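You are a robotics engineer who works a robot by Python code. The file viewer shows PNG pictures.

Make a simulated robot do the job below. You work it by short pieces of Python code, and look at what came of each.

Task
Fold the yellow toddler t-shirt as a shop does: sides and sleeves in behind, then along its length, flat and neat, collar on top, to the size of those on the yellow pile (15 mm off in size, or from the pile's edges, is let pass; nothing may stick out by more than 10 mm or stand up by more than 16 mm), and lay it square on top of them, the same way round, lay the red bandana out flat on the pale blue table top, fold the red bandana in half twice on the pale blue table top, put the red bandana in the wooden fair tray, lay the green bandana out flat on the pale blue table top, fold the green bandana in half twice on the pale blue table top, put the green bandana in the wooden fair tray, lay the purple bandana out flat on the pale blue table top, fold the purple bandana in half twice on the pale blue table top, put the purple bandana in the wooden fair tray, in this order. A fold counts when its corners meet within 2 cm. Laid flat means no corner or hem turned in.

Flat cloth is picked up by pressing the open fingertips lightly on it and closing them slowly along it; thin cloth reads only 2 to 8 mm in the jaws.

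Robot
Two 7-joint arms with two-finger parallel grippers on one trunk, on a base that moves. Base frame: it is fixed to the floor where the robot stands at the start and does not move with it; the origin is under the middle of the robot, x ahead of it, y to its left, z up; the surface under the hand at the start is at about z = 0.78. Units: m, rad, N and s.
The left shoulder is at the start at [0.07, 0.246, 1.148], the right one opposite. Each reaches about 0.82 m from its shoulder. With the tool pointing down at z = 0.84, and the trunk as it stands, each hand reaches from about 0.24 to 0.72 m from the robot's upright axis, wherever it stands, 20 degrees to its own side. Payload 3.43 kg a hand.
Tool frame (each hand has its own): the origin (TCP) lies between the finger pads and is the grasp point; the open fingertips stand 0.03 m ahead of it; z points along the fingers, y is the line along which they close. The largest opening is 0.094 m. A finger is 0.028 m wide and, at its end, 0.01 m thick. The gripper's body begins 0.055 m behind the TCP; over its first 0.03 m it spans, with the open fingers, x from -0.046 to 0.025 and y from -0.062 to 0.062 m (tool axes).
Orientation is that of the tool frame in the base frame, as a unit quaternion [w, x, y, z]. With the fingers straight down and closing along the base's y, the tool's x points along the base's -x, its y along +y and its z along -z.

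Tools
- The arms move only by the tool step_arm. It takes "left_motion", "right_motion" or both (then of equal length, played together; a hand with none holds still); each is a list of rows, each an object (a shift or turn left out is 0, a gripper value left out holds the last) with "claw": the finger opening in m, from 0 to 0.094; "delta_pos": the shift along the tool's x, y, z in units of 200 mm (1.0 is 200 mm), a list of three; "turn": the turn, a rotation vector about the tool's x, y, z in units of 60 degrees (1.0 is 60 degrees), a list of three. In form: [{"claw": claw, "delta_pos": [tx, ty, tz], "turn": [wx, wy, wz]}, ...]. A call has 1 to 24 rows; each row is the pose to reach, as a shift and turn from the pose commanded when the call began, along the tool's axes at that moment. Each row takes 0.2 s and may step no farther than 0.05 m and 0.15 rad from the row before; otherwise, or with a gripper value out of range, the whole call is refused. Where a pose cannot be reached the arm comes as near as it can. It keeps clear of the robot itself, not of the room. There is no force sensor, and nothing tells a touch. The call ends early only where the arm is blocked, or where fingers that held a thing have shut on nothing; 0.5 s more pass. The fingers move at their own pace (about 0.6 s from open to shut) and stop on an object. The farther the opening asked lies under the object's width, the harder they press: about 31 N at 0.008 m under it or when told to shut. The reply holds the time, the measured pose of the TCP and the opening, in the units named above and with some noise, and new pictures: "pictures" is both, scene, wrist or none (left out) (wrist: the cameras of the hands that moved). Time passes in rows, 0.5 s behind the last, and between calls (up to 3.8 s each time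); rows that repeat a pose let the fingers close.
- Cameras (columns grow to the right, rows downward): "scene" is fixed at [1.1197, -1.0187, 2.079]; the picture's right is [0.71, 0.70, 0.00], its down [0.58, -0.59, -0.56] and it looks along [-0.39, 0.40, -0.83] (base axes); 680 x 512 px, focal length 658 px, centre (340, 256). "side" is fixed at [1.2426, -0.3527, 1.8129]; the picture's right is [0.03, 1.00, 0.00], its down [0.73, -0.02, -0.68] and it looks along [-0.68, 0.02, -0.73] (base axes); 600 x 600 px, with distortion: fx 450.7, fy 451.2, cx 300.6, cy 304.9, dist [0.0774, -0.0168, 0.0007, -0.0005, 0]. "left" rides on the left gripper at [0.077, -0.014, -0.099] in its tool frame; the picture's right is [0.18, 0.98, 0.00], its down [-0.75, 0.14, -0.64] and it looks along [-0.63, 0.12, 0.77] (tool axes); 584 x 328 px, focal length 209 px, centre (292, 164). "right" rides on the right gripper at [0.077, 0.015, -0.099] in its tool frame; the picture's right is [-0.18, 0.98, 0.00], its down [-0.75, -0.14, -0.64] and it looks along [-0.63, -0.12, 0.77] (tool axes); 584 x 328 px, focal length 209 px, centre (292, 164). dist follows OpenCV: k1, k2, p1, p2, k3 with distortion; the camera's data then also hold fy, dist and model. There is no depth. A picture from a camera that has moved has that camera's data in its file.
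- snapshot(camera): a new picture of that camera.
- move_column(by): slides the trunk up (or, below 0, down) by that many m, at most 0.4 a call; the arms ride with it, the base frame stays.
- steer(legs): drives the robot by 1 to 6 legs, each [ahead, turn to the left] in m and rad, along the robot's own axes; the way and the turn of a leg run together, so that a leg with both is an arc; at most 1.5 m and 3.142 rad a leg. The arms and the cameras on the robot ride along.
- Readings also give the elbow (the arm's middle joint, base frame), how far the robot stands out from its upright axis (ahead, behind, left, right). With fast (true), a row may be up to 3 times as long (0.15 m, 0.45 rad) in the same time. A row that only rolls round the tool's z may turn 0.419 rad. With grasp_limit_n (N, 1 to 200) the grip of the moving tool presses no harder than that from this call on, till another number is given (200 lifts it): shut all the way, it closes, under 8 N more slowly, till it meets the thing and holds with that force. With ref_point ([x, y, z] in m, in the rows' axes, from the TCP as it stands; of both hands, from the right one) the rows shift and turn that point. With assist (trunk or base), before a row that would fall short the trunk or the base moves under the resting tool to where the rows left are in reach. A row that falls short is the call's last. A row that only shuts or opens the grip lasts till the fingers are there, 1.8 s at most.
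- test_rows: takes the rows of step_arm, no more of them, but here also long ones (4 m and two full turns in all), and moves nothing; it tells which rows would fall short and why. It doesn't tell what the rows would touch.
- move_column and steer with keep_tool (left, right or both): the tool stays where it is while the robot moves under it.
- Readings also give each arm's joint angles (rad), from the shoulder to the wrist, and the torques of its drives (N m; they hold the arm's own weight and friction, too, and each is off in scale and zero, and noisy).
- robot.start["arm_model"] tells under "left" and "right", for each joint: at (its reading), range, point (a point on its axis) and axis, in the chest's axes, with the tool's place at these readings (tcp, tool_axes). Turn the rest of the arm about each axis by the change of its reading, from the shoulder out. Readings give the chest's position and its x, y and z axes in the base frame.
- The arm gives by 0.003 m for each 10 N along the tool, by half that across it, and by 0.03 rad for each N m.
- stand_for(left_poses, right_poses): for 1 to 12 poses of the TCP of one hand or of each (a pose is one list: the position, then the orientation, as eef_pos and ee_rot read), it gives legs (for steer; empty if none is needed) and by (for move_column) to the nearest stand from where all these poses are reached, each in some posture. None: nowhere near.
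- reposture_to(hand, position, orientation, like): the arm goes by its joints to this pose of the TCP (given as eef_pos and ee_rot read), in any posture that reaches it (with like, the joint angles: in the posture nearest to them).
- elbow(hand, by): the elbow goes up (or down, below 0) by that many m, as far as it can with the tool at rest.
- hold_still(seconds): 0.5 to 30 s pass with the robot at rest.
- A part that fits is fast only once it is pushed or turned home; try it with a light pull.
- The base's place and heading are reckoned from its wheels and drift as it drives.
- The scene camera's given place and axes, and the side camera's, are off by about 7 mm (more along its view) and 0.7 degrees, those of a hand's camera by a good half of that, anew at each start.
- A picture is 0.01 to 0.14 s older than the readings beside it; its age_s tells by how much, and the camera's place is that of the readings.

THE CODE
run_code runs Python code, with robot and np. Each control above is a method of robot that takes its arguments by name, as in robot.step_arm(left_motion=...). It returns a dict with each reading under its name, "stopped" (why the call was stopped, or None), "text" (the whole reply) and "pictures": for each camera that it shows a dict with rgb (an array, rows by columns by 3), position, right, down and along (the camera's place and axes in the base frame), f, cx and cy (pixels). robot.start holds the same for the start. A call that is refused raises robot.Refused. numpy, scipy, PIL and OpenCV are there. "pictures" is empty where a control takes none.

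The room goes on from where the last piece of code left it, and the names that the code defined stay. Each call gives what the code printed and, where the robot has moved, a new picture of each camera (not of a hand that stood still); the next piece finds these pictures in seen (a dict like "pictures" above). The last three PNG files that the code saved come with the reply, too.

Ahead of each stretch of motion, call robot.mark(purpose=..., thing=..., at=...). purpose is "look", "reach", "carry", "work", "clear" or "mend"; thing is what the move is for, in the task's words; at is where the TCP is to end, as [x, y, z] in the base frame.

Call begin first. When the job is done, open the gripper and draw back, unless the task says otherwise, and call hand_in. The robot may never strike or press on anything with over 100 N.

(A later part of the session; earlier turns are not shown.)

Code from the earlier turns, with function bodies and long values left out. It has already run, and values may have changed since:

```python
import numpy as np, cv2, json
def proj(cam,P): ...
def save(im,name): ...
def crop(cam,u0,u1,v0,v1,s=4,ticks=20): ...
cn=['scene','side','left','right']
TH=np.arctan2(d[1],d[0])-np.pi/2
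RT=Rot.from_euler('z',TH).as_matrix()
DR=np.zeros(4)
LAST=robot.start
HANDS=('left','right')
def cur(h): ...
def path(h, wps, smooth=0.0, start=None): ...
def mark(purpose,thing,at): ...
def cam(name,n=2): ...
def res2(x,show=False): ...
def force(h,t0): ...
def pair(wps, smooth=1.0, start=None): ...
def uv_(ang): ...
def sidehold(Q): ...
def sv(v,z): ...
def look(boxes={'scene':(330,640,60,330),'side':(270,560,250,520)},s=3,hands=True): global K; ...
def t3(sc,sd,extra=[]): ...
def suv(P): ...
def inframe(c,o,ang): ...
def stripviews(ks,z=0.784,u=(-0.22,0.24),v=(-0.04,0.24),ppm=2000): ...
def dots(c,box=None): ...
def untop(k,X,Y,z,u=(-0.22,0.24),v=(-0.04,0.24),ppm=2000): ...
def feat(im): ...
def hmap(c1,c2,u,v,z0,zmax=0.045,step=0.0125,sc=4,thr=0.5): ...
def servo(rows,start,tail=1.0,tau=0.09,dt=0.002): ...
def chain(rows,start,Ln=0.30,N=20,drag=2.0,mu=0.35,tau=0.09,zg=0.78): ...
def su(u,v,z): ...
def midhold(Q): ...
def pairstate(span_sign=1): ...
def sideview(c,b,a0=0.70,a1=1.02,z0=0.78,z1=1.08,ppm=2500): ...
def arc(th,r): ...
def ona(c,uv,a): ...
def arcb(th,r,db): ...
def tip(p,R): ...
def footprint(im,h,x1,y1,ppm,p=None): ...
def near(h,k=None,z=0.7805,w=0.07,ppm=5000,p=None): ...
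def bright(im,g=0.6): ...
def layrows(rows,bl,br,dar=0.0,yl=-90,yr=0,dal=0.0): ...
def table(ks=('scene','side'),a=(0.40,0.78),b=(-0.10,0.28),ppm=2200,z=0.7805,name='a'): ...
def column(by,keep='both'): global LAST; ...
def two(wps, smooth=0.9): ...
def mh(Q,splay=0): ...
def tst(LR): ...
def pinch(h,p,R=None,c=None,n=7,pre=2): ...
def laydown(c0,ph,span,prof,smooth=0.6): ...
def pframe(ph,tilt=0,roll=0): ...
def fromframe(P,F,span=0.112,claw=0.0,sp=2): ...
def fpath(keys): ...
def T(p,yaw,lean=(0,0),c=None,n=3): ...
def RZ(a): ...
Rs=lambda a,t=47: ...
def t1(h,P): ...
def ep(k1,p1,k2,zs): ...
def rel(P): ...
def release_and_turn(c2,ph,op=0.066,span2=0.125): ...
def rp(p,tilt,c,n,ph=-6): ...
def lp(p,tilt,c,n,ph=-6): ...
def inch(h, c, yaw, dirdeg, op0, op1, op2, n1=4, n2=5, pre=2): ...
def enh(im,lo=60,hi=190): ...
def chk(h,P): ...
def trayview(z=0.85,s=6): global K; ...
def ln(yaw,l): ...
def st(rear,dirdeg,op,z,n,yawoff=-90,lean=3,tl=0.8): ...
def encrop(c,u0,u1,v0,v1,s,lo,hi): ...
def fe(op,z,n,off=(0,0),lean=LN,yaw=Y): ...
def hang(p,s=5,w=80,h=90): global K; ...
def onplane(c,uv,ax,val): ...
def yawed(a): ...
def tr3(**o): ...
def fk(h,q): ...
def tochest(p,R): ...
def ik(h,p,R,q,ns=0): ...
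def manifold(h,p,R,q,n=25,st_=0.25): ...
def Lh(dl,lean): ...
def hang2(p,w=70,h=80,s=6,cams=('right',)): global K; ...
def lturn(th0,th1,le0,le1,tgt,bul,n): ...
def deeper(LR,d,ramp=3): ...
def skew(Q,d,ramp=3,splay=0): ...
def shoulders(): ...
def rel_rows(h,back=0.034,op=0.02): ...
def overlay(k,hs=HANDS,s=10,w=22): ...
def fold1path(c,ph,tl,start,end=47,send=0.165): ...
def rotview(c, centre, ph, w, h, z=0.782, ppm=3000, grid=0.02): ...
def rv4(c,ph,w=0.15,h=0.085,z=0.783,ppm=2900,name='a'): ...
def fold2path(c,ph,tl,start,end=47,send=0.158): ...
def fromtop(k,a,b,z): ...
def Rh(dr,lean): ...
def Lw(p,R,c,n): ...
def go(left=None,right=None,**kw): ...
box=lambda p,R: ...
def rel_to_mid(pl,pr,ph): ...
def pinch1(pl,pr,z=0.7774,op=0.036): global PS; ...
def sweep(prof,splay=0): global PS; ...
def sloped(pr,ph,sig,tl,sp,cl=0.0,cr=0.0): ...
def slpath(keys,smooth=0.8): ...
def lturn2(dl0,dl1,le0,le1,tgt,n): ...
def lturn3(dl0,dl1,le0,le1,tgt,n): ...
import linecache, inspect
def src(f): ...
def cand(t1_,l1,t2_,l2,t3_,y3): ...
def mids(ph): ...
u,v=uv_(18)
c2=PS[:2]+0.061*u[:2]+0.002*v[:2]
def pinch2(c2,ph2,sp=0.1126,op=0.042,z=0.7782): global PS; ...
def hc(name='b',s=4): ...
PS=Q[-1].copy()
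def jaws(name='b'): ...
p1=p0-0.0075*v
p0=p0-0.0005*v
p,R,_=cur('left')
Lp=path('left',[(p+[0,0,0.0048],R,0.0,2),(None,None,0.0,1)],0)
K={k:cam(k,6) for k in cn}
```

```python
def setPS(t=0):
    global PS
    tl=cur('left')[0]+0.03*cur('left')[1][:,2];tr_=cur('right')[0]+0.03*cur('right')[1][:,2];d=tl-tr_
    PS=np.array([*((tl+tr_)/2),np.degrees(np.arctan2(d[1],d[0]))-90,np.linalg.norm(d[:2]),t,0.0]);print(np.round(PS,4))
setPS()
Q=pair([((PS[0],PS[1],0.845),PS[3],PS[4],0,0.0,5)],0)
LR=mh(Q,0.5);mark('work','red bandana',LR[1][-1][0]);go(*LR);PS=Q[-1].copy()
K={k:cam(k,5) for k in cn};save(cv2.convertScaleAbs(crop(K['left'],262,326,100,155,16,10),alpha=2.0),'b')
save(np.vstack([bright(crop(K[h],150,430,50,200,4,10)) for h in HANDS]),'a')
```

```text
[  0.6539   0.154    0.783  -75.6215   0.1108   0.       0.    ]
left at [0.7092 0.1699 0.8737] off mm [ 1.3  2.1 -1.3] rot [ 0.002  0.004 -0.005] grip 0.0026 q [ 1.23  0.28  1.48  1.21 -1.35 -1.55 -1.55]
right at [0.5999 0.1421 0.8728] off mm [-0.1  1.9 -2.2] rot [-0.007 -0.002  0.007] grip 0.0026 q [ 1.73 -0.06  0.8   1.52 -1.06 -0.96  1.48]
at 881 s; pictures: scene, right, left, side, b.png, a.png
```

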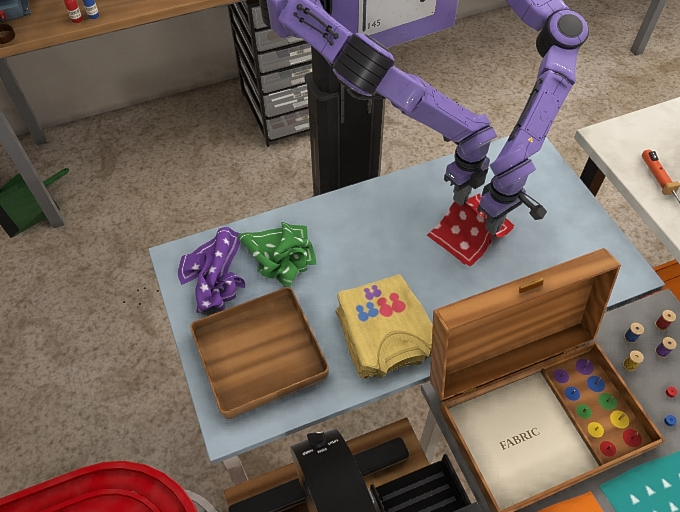

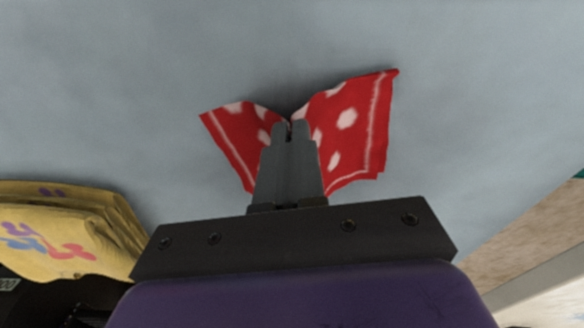

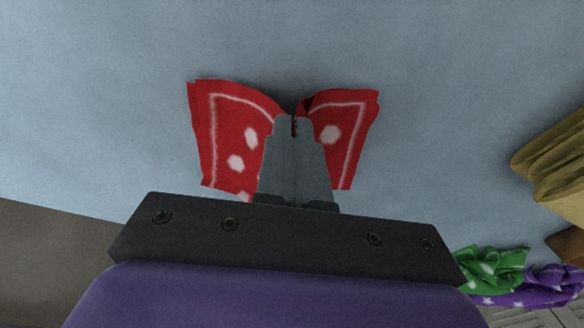

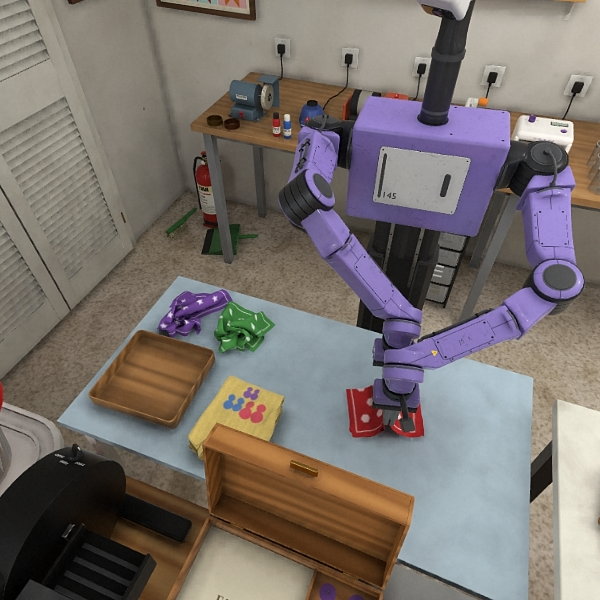

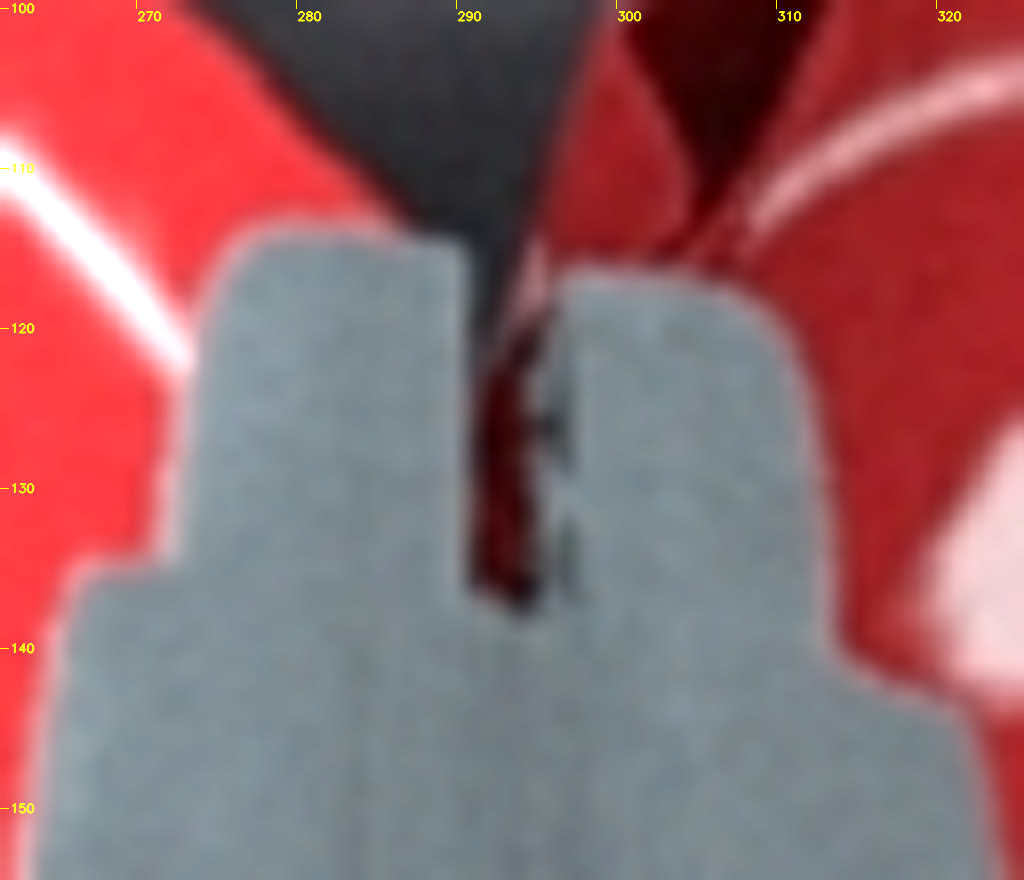

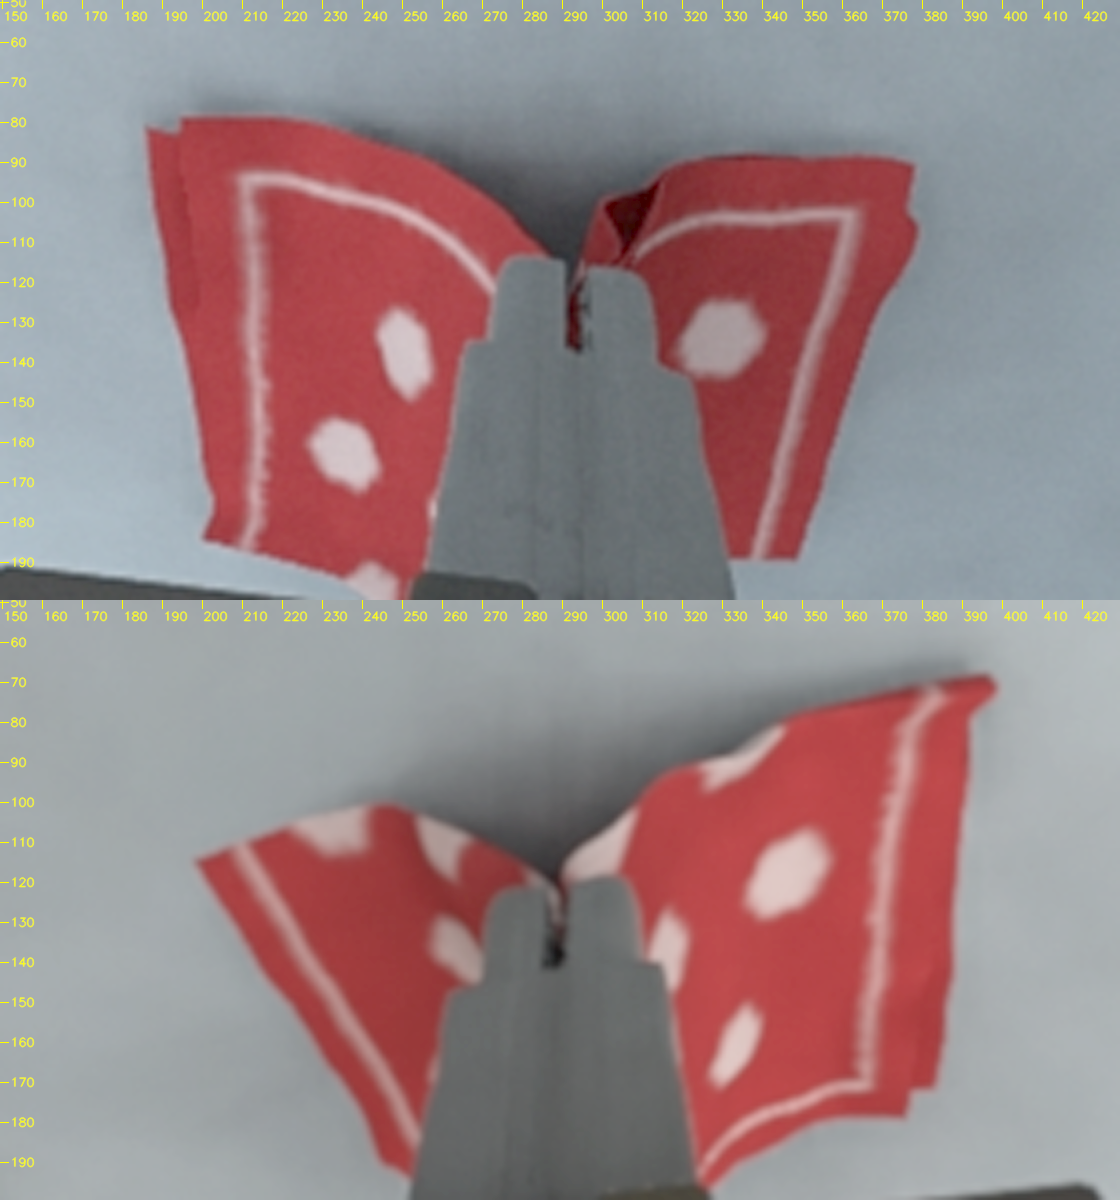

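```python
print(LAST['text'][:2500]);print([k for k in LAST.keys()])
for n in ['drive','column']:print(src(globals()[n]))
print(DR,np.round(RT,4),TH)
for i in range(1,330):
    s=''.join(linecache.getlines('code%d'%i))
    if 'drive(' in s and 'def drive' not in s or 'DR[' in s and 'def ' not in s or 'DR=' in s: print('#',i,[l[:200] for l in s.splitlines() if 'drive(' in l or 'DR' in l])
```

```text
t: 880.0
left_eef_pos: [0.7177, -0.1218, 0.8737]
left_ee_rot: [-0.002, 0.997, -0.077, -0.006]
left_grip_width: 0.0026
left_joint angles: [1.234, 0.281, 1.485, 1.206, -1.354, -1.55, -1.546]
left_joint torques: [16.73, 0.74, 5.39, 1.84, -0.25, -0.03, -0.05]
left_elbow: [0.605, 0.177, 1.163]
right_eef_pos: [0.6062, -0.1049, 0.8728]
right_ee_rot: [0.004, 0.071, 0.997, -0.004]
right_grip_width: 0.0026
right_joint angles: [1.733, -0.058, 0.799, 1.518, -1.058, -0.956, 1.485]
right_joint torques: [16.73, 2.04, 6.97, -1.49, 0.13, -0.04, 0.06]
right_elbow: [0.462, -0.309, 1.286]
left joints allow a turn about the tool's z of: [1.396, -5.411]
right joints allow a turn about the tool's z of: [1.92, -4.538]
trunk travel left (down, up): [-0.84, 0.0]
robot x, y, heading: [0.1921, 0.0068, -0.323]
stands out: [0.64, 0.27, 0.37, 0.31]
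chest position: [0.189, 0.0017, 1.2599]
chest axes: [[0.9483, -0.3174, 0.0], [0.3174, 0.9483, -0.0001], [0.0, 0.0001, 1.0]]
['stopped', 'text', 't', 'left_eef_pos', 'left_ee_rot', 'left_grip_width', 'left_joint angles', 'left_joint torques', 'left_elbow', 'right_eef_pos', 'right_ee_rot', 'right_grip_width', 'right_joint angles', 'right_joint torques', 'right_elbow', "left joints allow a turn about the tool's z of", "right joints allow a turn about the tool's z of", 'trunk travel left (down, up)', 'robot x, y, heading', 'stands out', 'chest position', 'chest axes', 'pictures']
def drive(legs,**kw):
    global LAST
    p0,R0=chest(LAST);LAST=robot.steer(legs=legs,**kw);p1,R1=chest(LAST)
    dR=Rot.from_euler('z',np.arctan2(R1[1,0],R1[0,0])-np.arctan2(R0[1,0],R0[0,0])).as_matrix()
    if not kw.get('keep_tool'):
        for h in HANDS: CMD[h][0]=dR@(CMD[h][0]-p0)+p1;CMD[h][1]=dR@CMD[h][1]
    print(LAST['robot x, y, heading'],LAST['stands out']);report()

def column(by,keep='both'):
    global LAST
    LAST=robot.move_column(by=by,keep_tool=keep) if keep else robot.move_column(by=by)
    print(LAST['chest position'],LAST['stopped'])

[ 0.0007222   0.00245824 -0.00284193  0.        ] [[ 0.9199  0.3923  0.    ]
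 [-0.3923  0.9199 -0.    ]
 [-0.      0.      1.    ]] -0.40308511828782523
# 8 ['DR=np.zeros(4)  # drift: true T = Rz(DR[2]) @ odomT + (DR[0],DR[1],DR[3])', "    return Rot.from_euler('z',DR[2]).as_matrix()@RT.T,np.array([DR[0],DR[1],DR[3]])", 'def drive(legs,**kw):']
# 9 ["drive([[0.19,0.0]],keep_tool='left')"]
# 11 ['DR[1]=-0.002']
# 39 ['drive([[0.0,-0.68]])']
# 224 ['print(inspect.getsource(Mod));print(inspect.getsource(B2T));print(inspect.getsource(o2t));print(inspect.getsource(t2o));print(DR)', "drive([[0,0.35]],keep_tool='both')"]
at 881 s; pictures: none, as the robot has not moved
```

```python
p0=PS[:2].copy();c=np.array([0.755,0.09]);a0=PS[3];sp=0.112
Qa=pair([((*(p0+0.05*(c-p0)),0.89),a0+0.06*(0-a0),sp,0,0,3),((*(p0+0.45*(c-p0)),0.915),a0+0.55*(0-a0),sp,10,0,6),((*(p0+0.8*(c-p0)),0.915),a0+0.9*(0-a0),sp,33,0,5),((*c,0.908),0,sp,55,0,4)],0.8)
LR=mh(Qa,0.5);mark('work','red bandana',LR[1][-1][0]);go(*LR);PS=Qa[-1].copy()
hang2([0.755,0.09,0.86],w=55,h=55,s=7,cams=('right','left'))
```

```text
left at [0.732  0.1473 0.9241] off mm [ 1.5  1.1 -1.1] rot [ 0.007  0.001 -0.006] grip 0.0026 q [ 1.14  0.45  1.39  1.71 -2.65 -1.38  0.47]
right at [0.7305 0.0358 0.9238] off mm [ 0.1  2.1 -1.4] rot [-0.007 -0.006  0.005] grip 0.0026 q [ 1.8   0.13  0.61  1.81 -2.32 -1.3   1.22]
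at 886 s; pictures: scene, right, left, side, a.png, b.png
```

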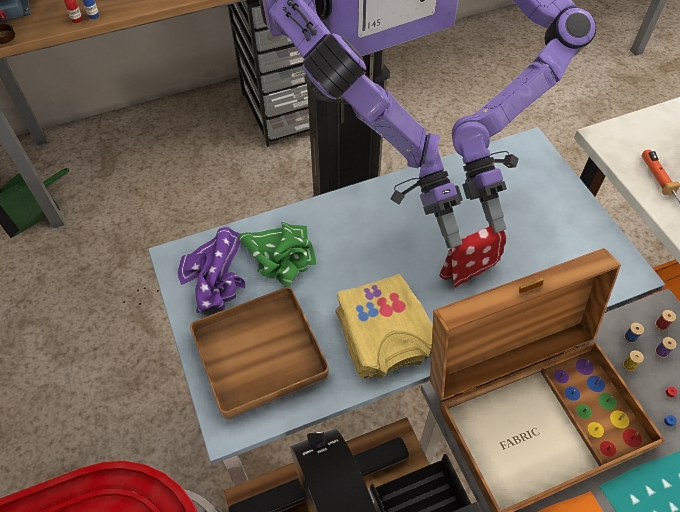

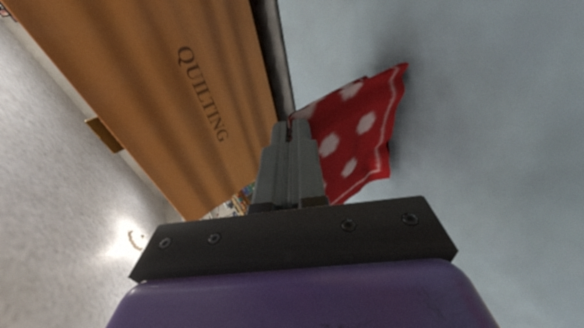

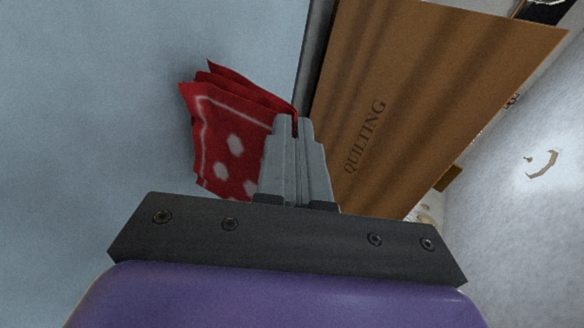

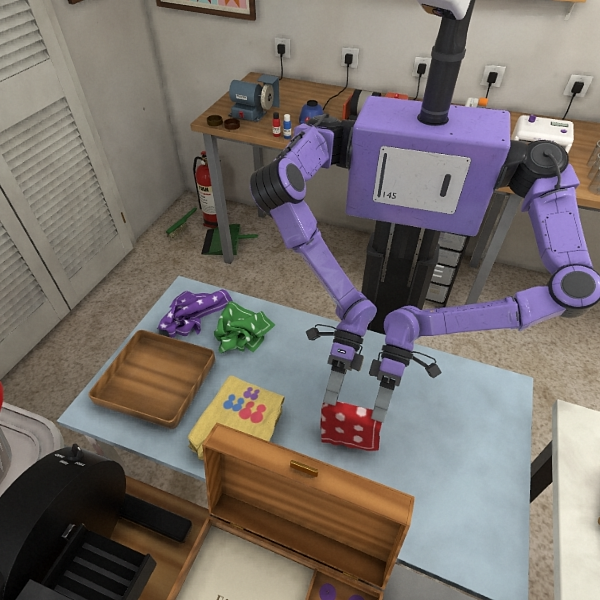

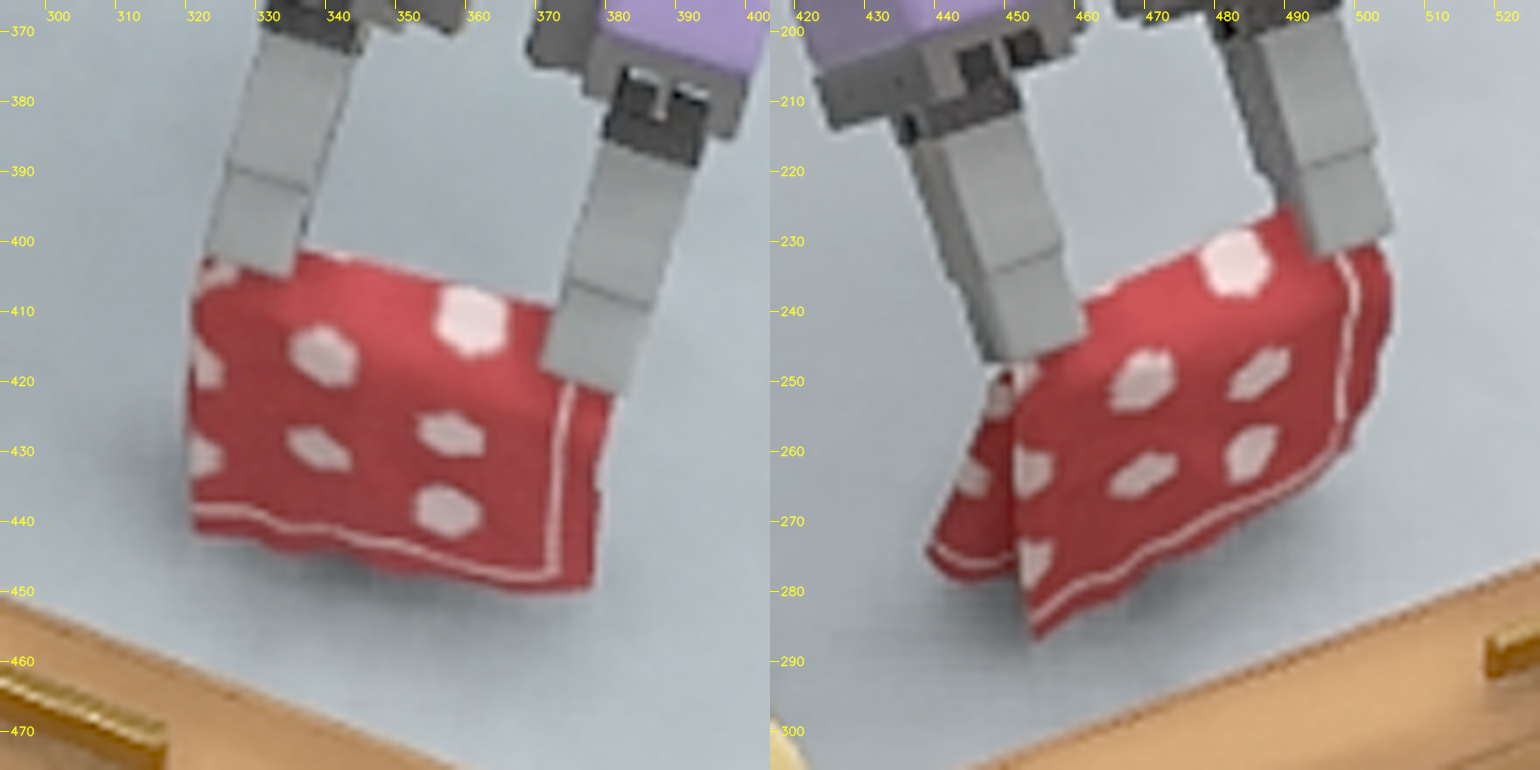

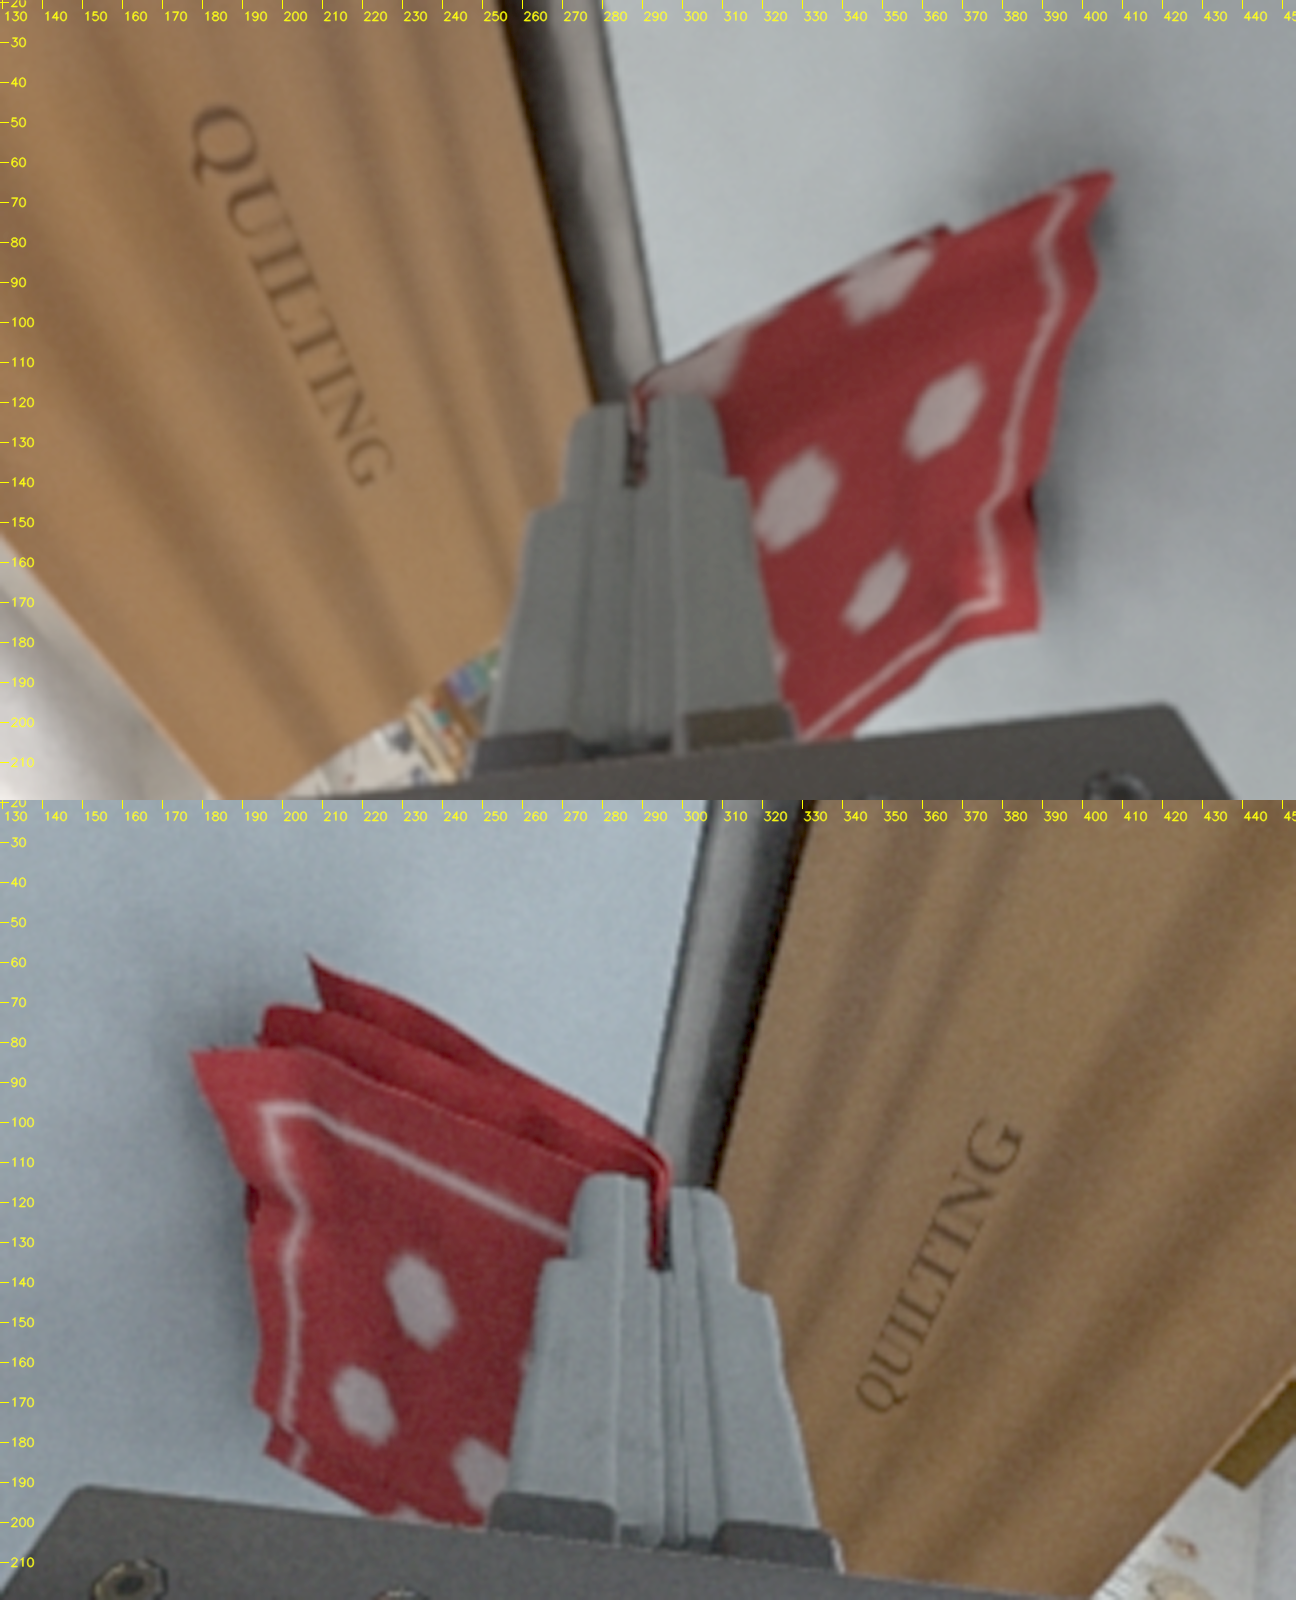

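```python
SW2=[(0.016,0.902,55,1),(0.04,0.893,54.5,1),(0.07,0.879,53.5,1),(0.103,0.857,52,1),(0.132,0.832,50,1),(0.156,0.81,48,1),(0.172,0.796,47,2)]
Qb=sweep(SW2);LR=mh(Qb,0.5);mark('work','red bandana',LR[1][-1][0]);go(*LR);PS=Qb[-1].copy()
K={k:cam(k,4) for k in cn};c3=PS[:2]+np.array([0.06,0]);print(PS)
rv4(c3,0,w=0.09,h=0.09,z=0.785,ppm=4000);save(np.vstack([bright(crop(K[h],200,390,60,190,7,10)) for h in HANDS]),'b')
```

```text
left at [0.5624 0.1481 0.8157] off mm [ 1.3  1.8 -0.8] rot [ 0.003 -0.    -0.001] grip 0.0026 q [ 1.03  0.43  1.05  1.9  -2.7  -1.63  0.91]
right at [0.5622 0.0348 0.815 ] off mm [ 1.1  1.1 -1.5] rot [-0.004 -0.003  0.002] grip 0.0026 q [ 1.48  0.02  0.56  1.93 -2.28 -1.66  1.57]
[ 0.583  0.09   0.796  0.     0.112 47.     0.   ]
at 888 s; pictures: scene, right, left, side, a.png, b.png
```

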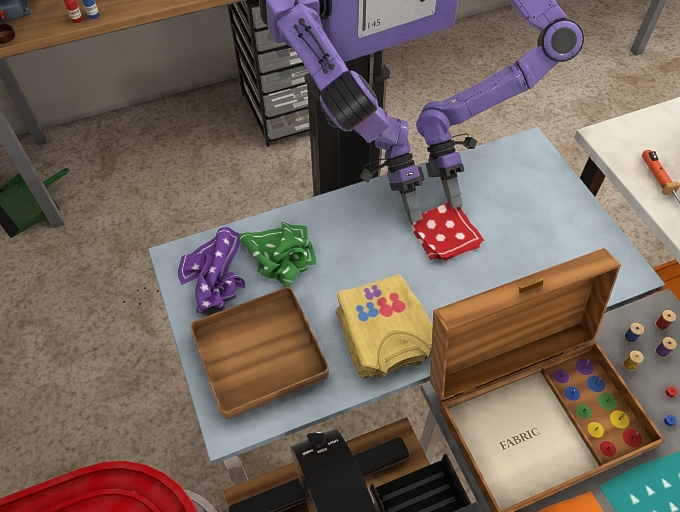

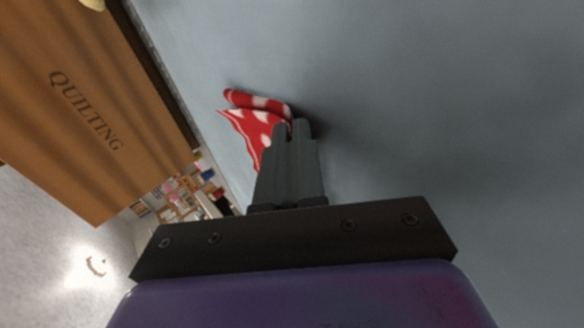

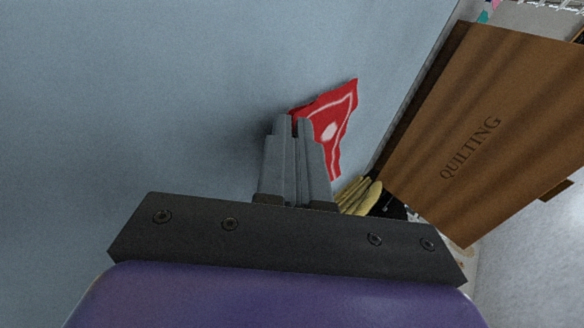

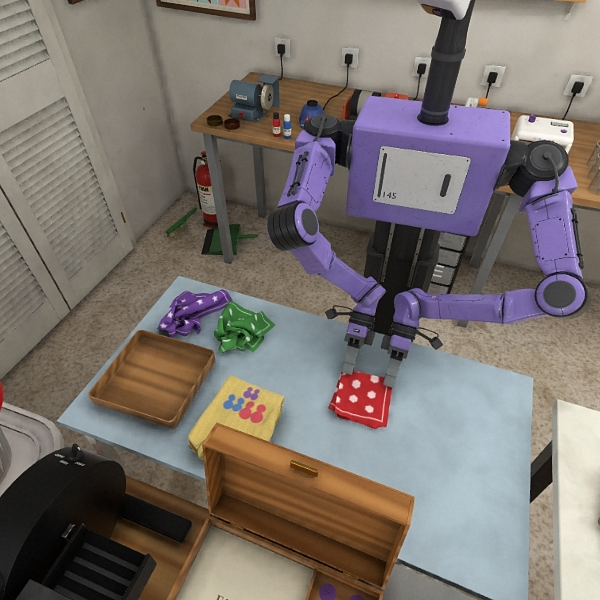

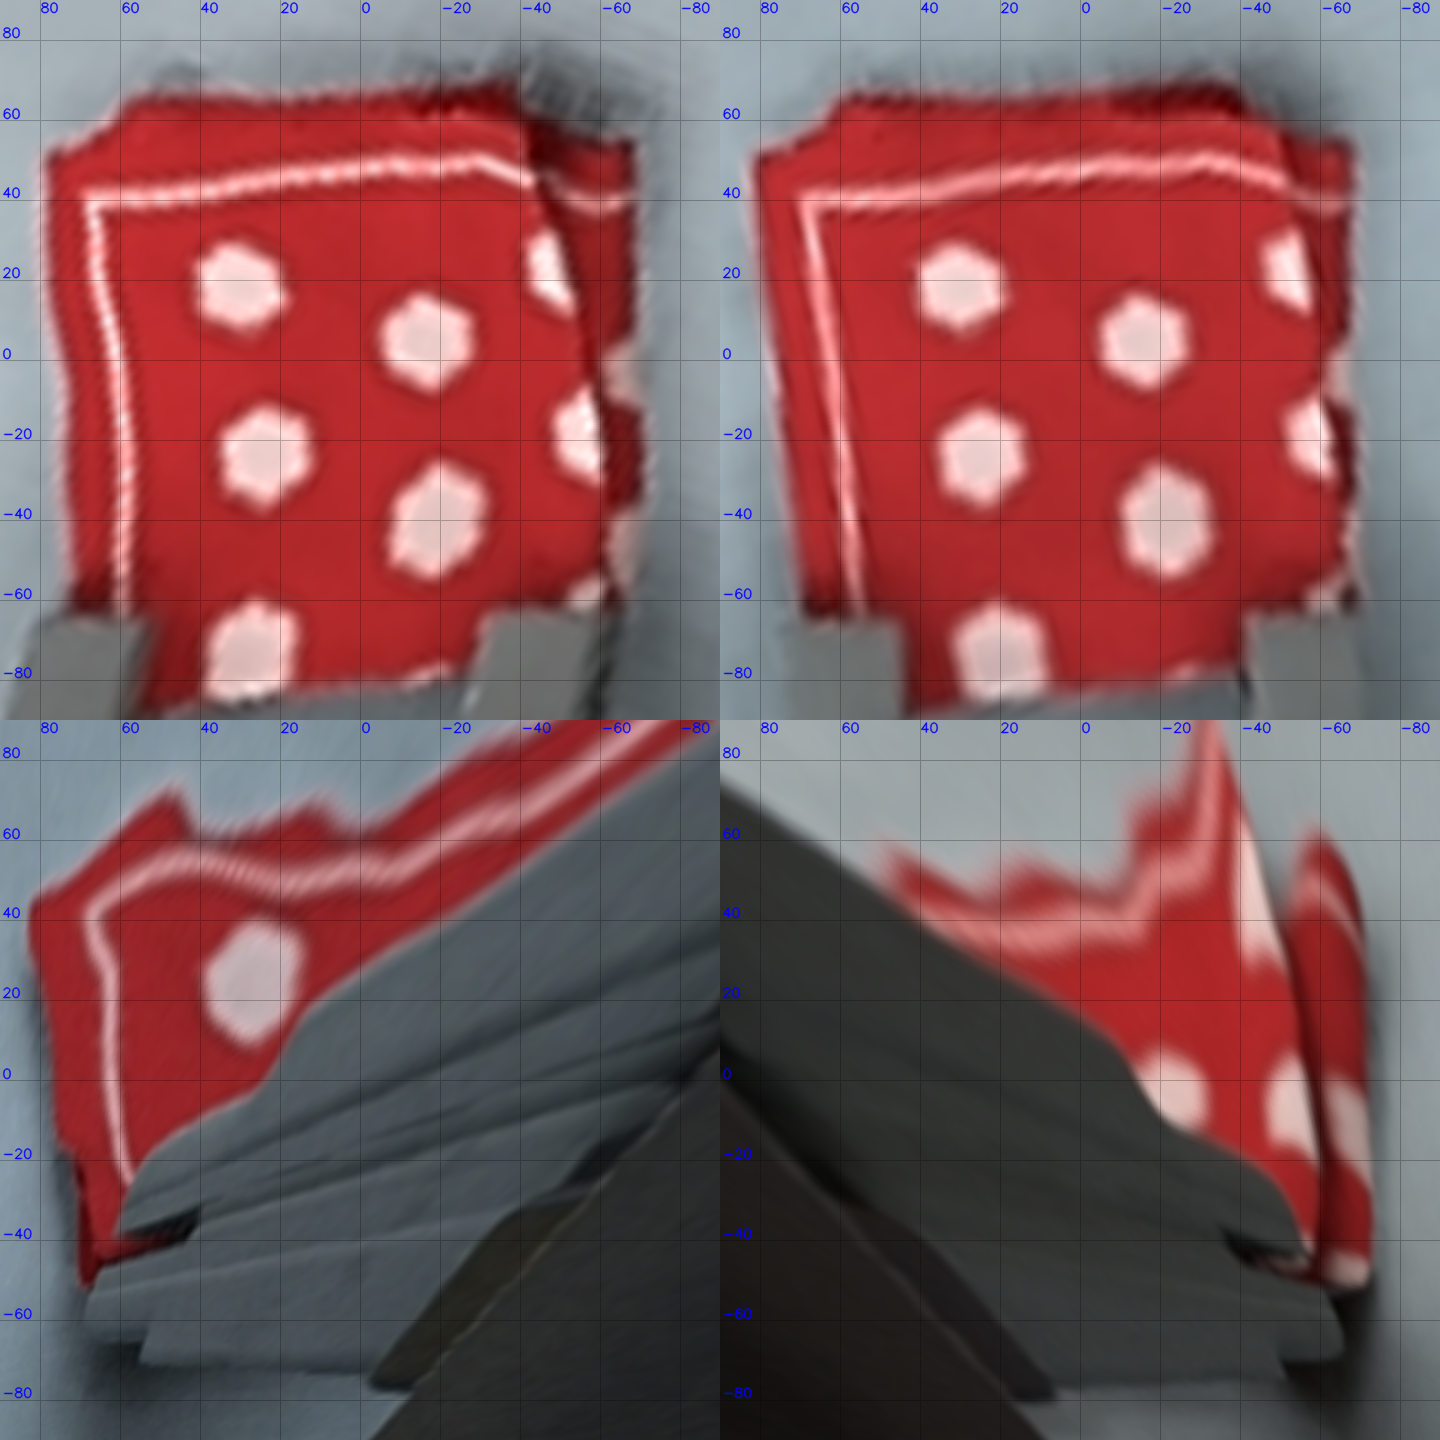

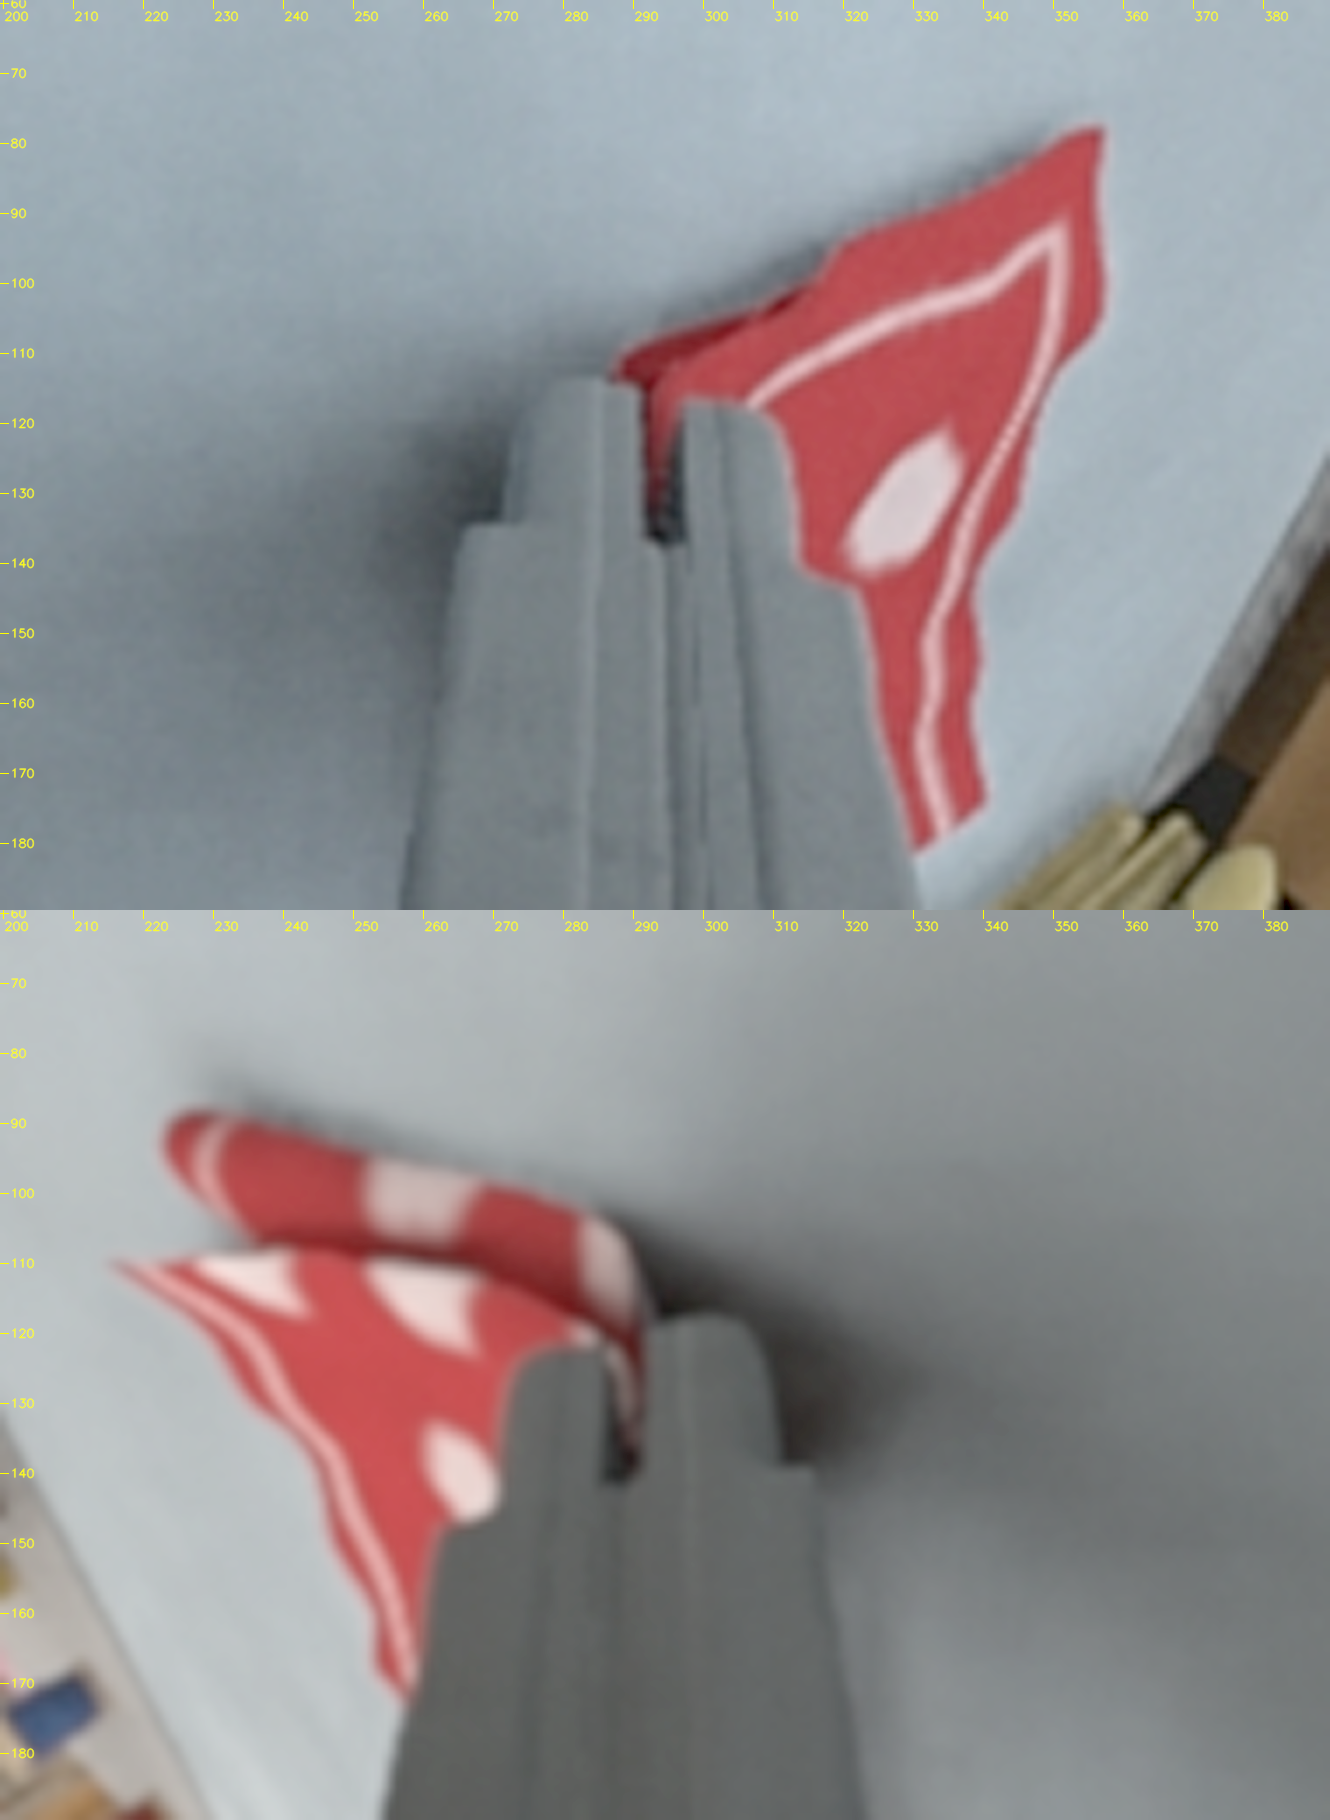

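```python
K={k:cam(k,12) for k in cn}
def zoom2(p,w=26,h=24,s=15,name='a',g=0.6):
    u0,v0=proj(K['side'],p).astype(int);u1,v1=proj(K['scene'],p).astype(int)
    save(np.hstack([bright(crop(K['side'],u0-w,u0+w,v0-h,v0+h,s,10),g),bright(crop(K['scene'],u1-w,u1+w,v1-h,v1+h,s,10),g)]),name)
def sharp(im,k=1.2,sg=12):
    return np.clip(im.astype(float)*(1+k)-k*cv2.GaussianBlur(im,(0,0),sg),0,255).astype(np.uint8)
def redz(p,w=44,h=30,s=10,name='a'):
    o=[]
    for k in('side','scene'):
        u0,v0=proj(K[k],p).astype(int);o.append(sharp(crop(K[k],u0-w,u0+w,v0-h,v0+h,s,10),1.0,s))
    save(np.vstack(o),name)
redz([0.68,0.09,0.785],w=46,h=30,s=14)
```

```text
at 888 s; pictures: a.png
```

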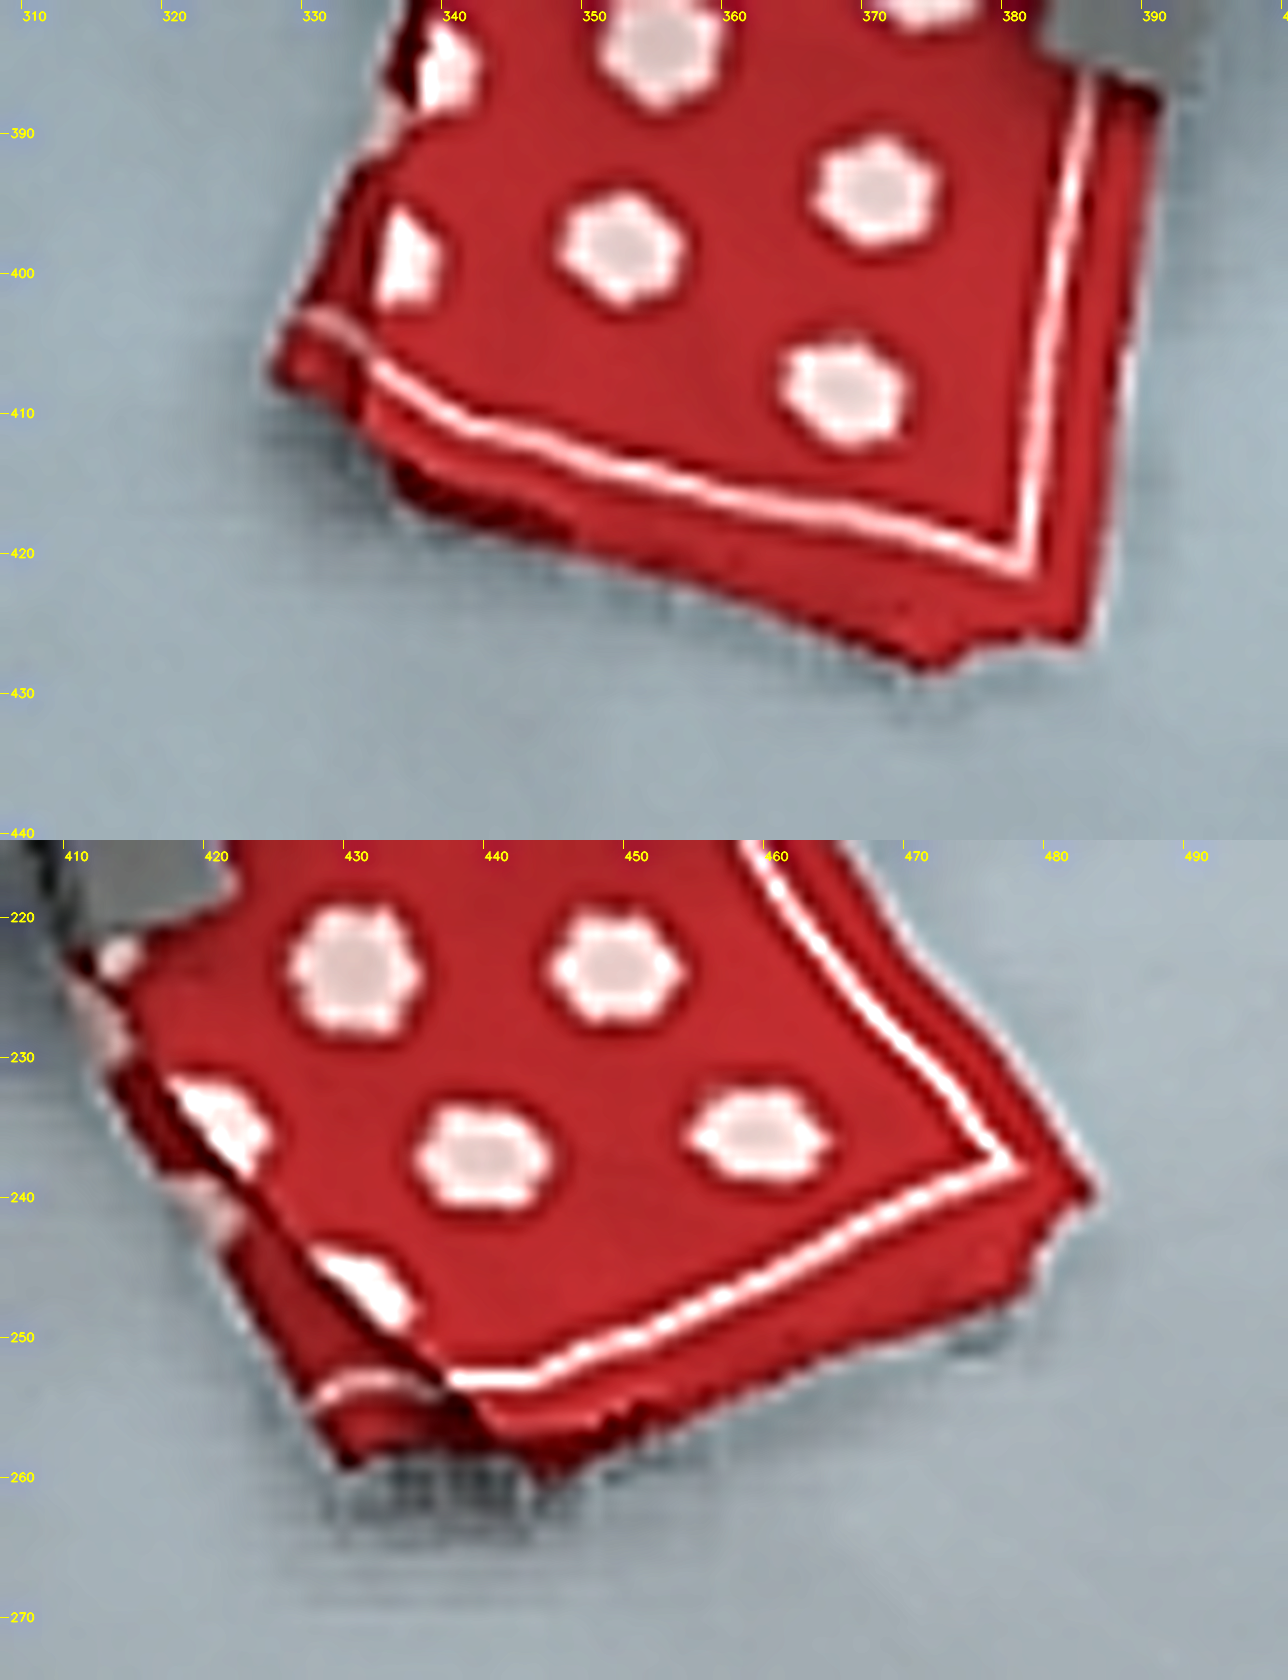

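```python
Qb=pair([((0.50,0.09,0.796),0,0.112,47,0.0,10)],0);LR=mh(Qb,0.5);mark('work','red bandana',LR[1][-1][0]);go(*LR);PS=Qb[-1].copy()
K={k:cam(k,8) for k in cn};c3=PS[:2]+np.array([0.06,0])
redz([0.585,0.09,0.785],w=46,h=32,s=12);save(np.hstack([bright(crop(K[h],200,390,60,190,4,10)) for h in HANDS]),'b')
```

```text
left at [0.4793 0.1487 0.8155] off mm [ 1.2  2.4 -1. ] rot [ 0.001 -0.001 -0.003] grip 0.0026 q [ 1.04  0.36  0.87  2.04 -2.62 -1.91  1.21]
right at [0.479  0.035  0.8142] off mm [ 1.   1.3 -2.3] rot [-0.004 -0.003  0.002] grip 0.0026 q [ 1.33 -0.01  0.58  2.03 -2.17 -1.99  1.77]
at 891 s; pictures: scene, right, left, side, a.png, b.png
```

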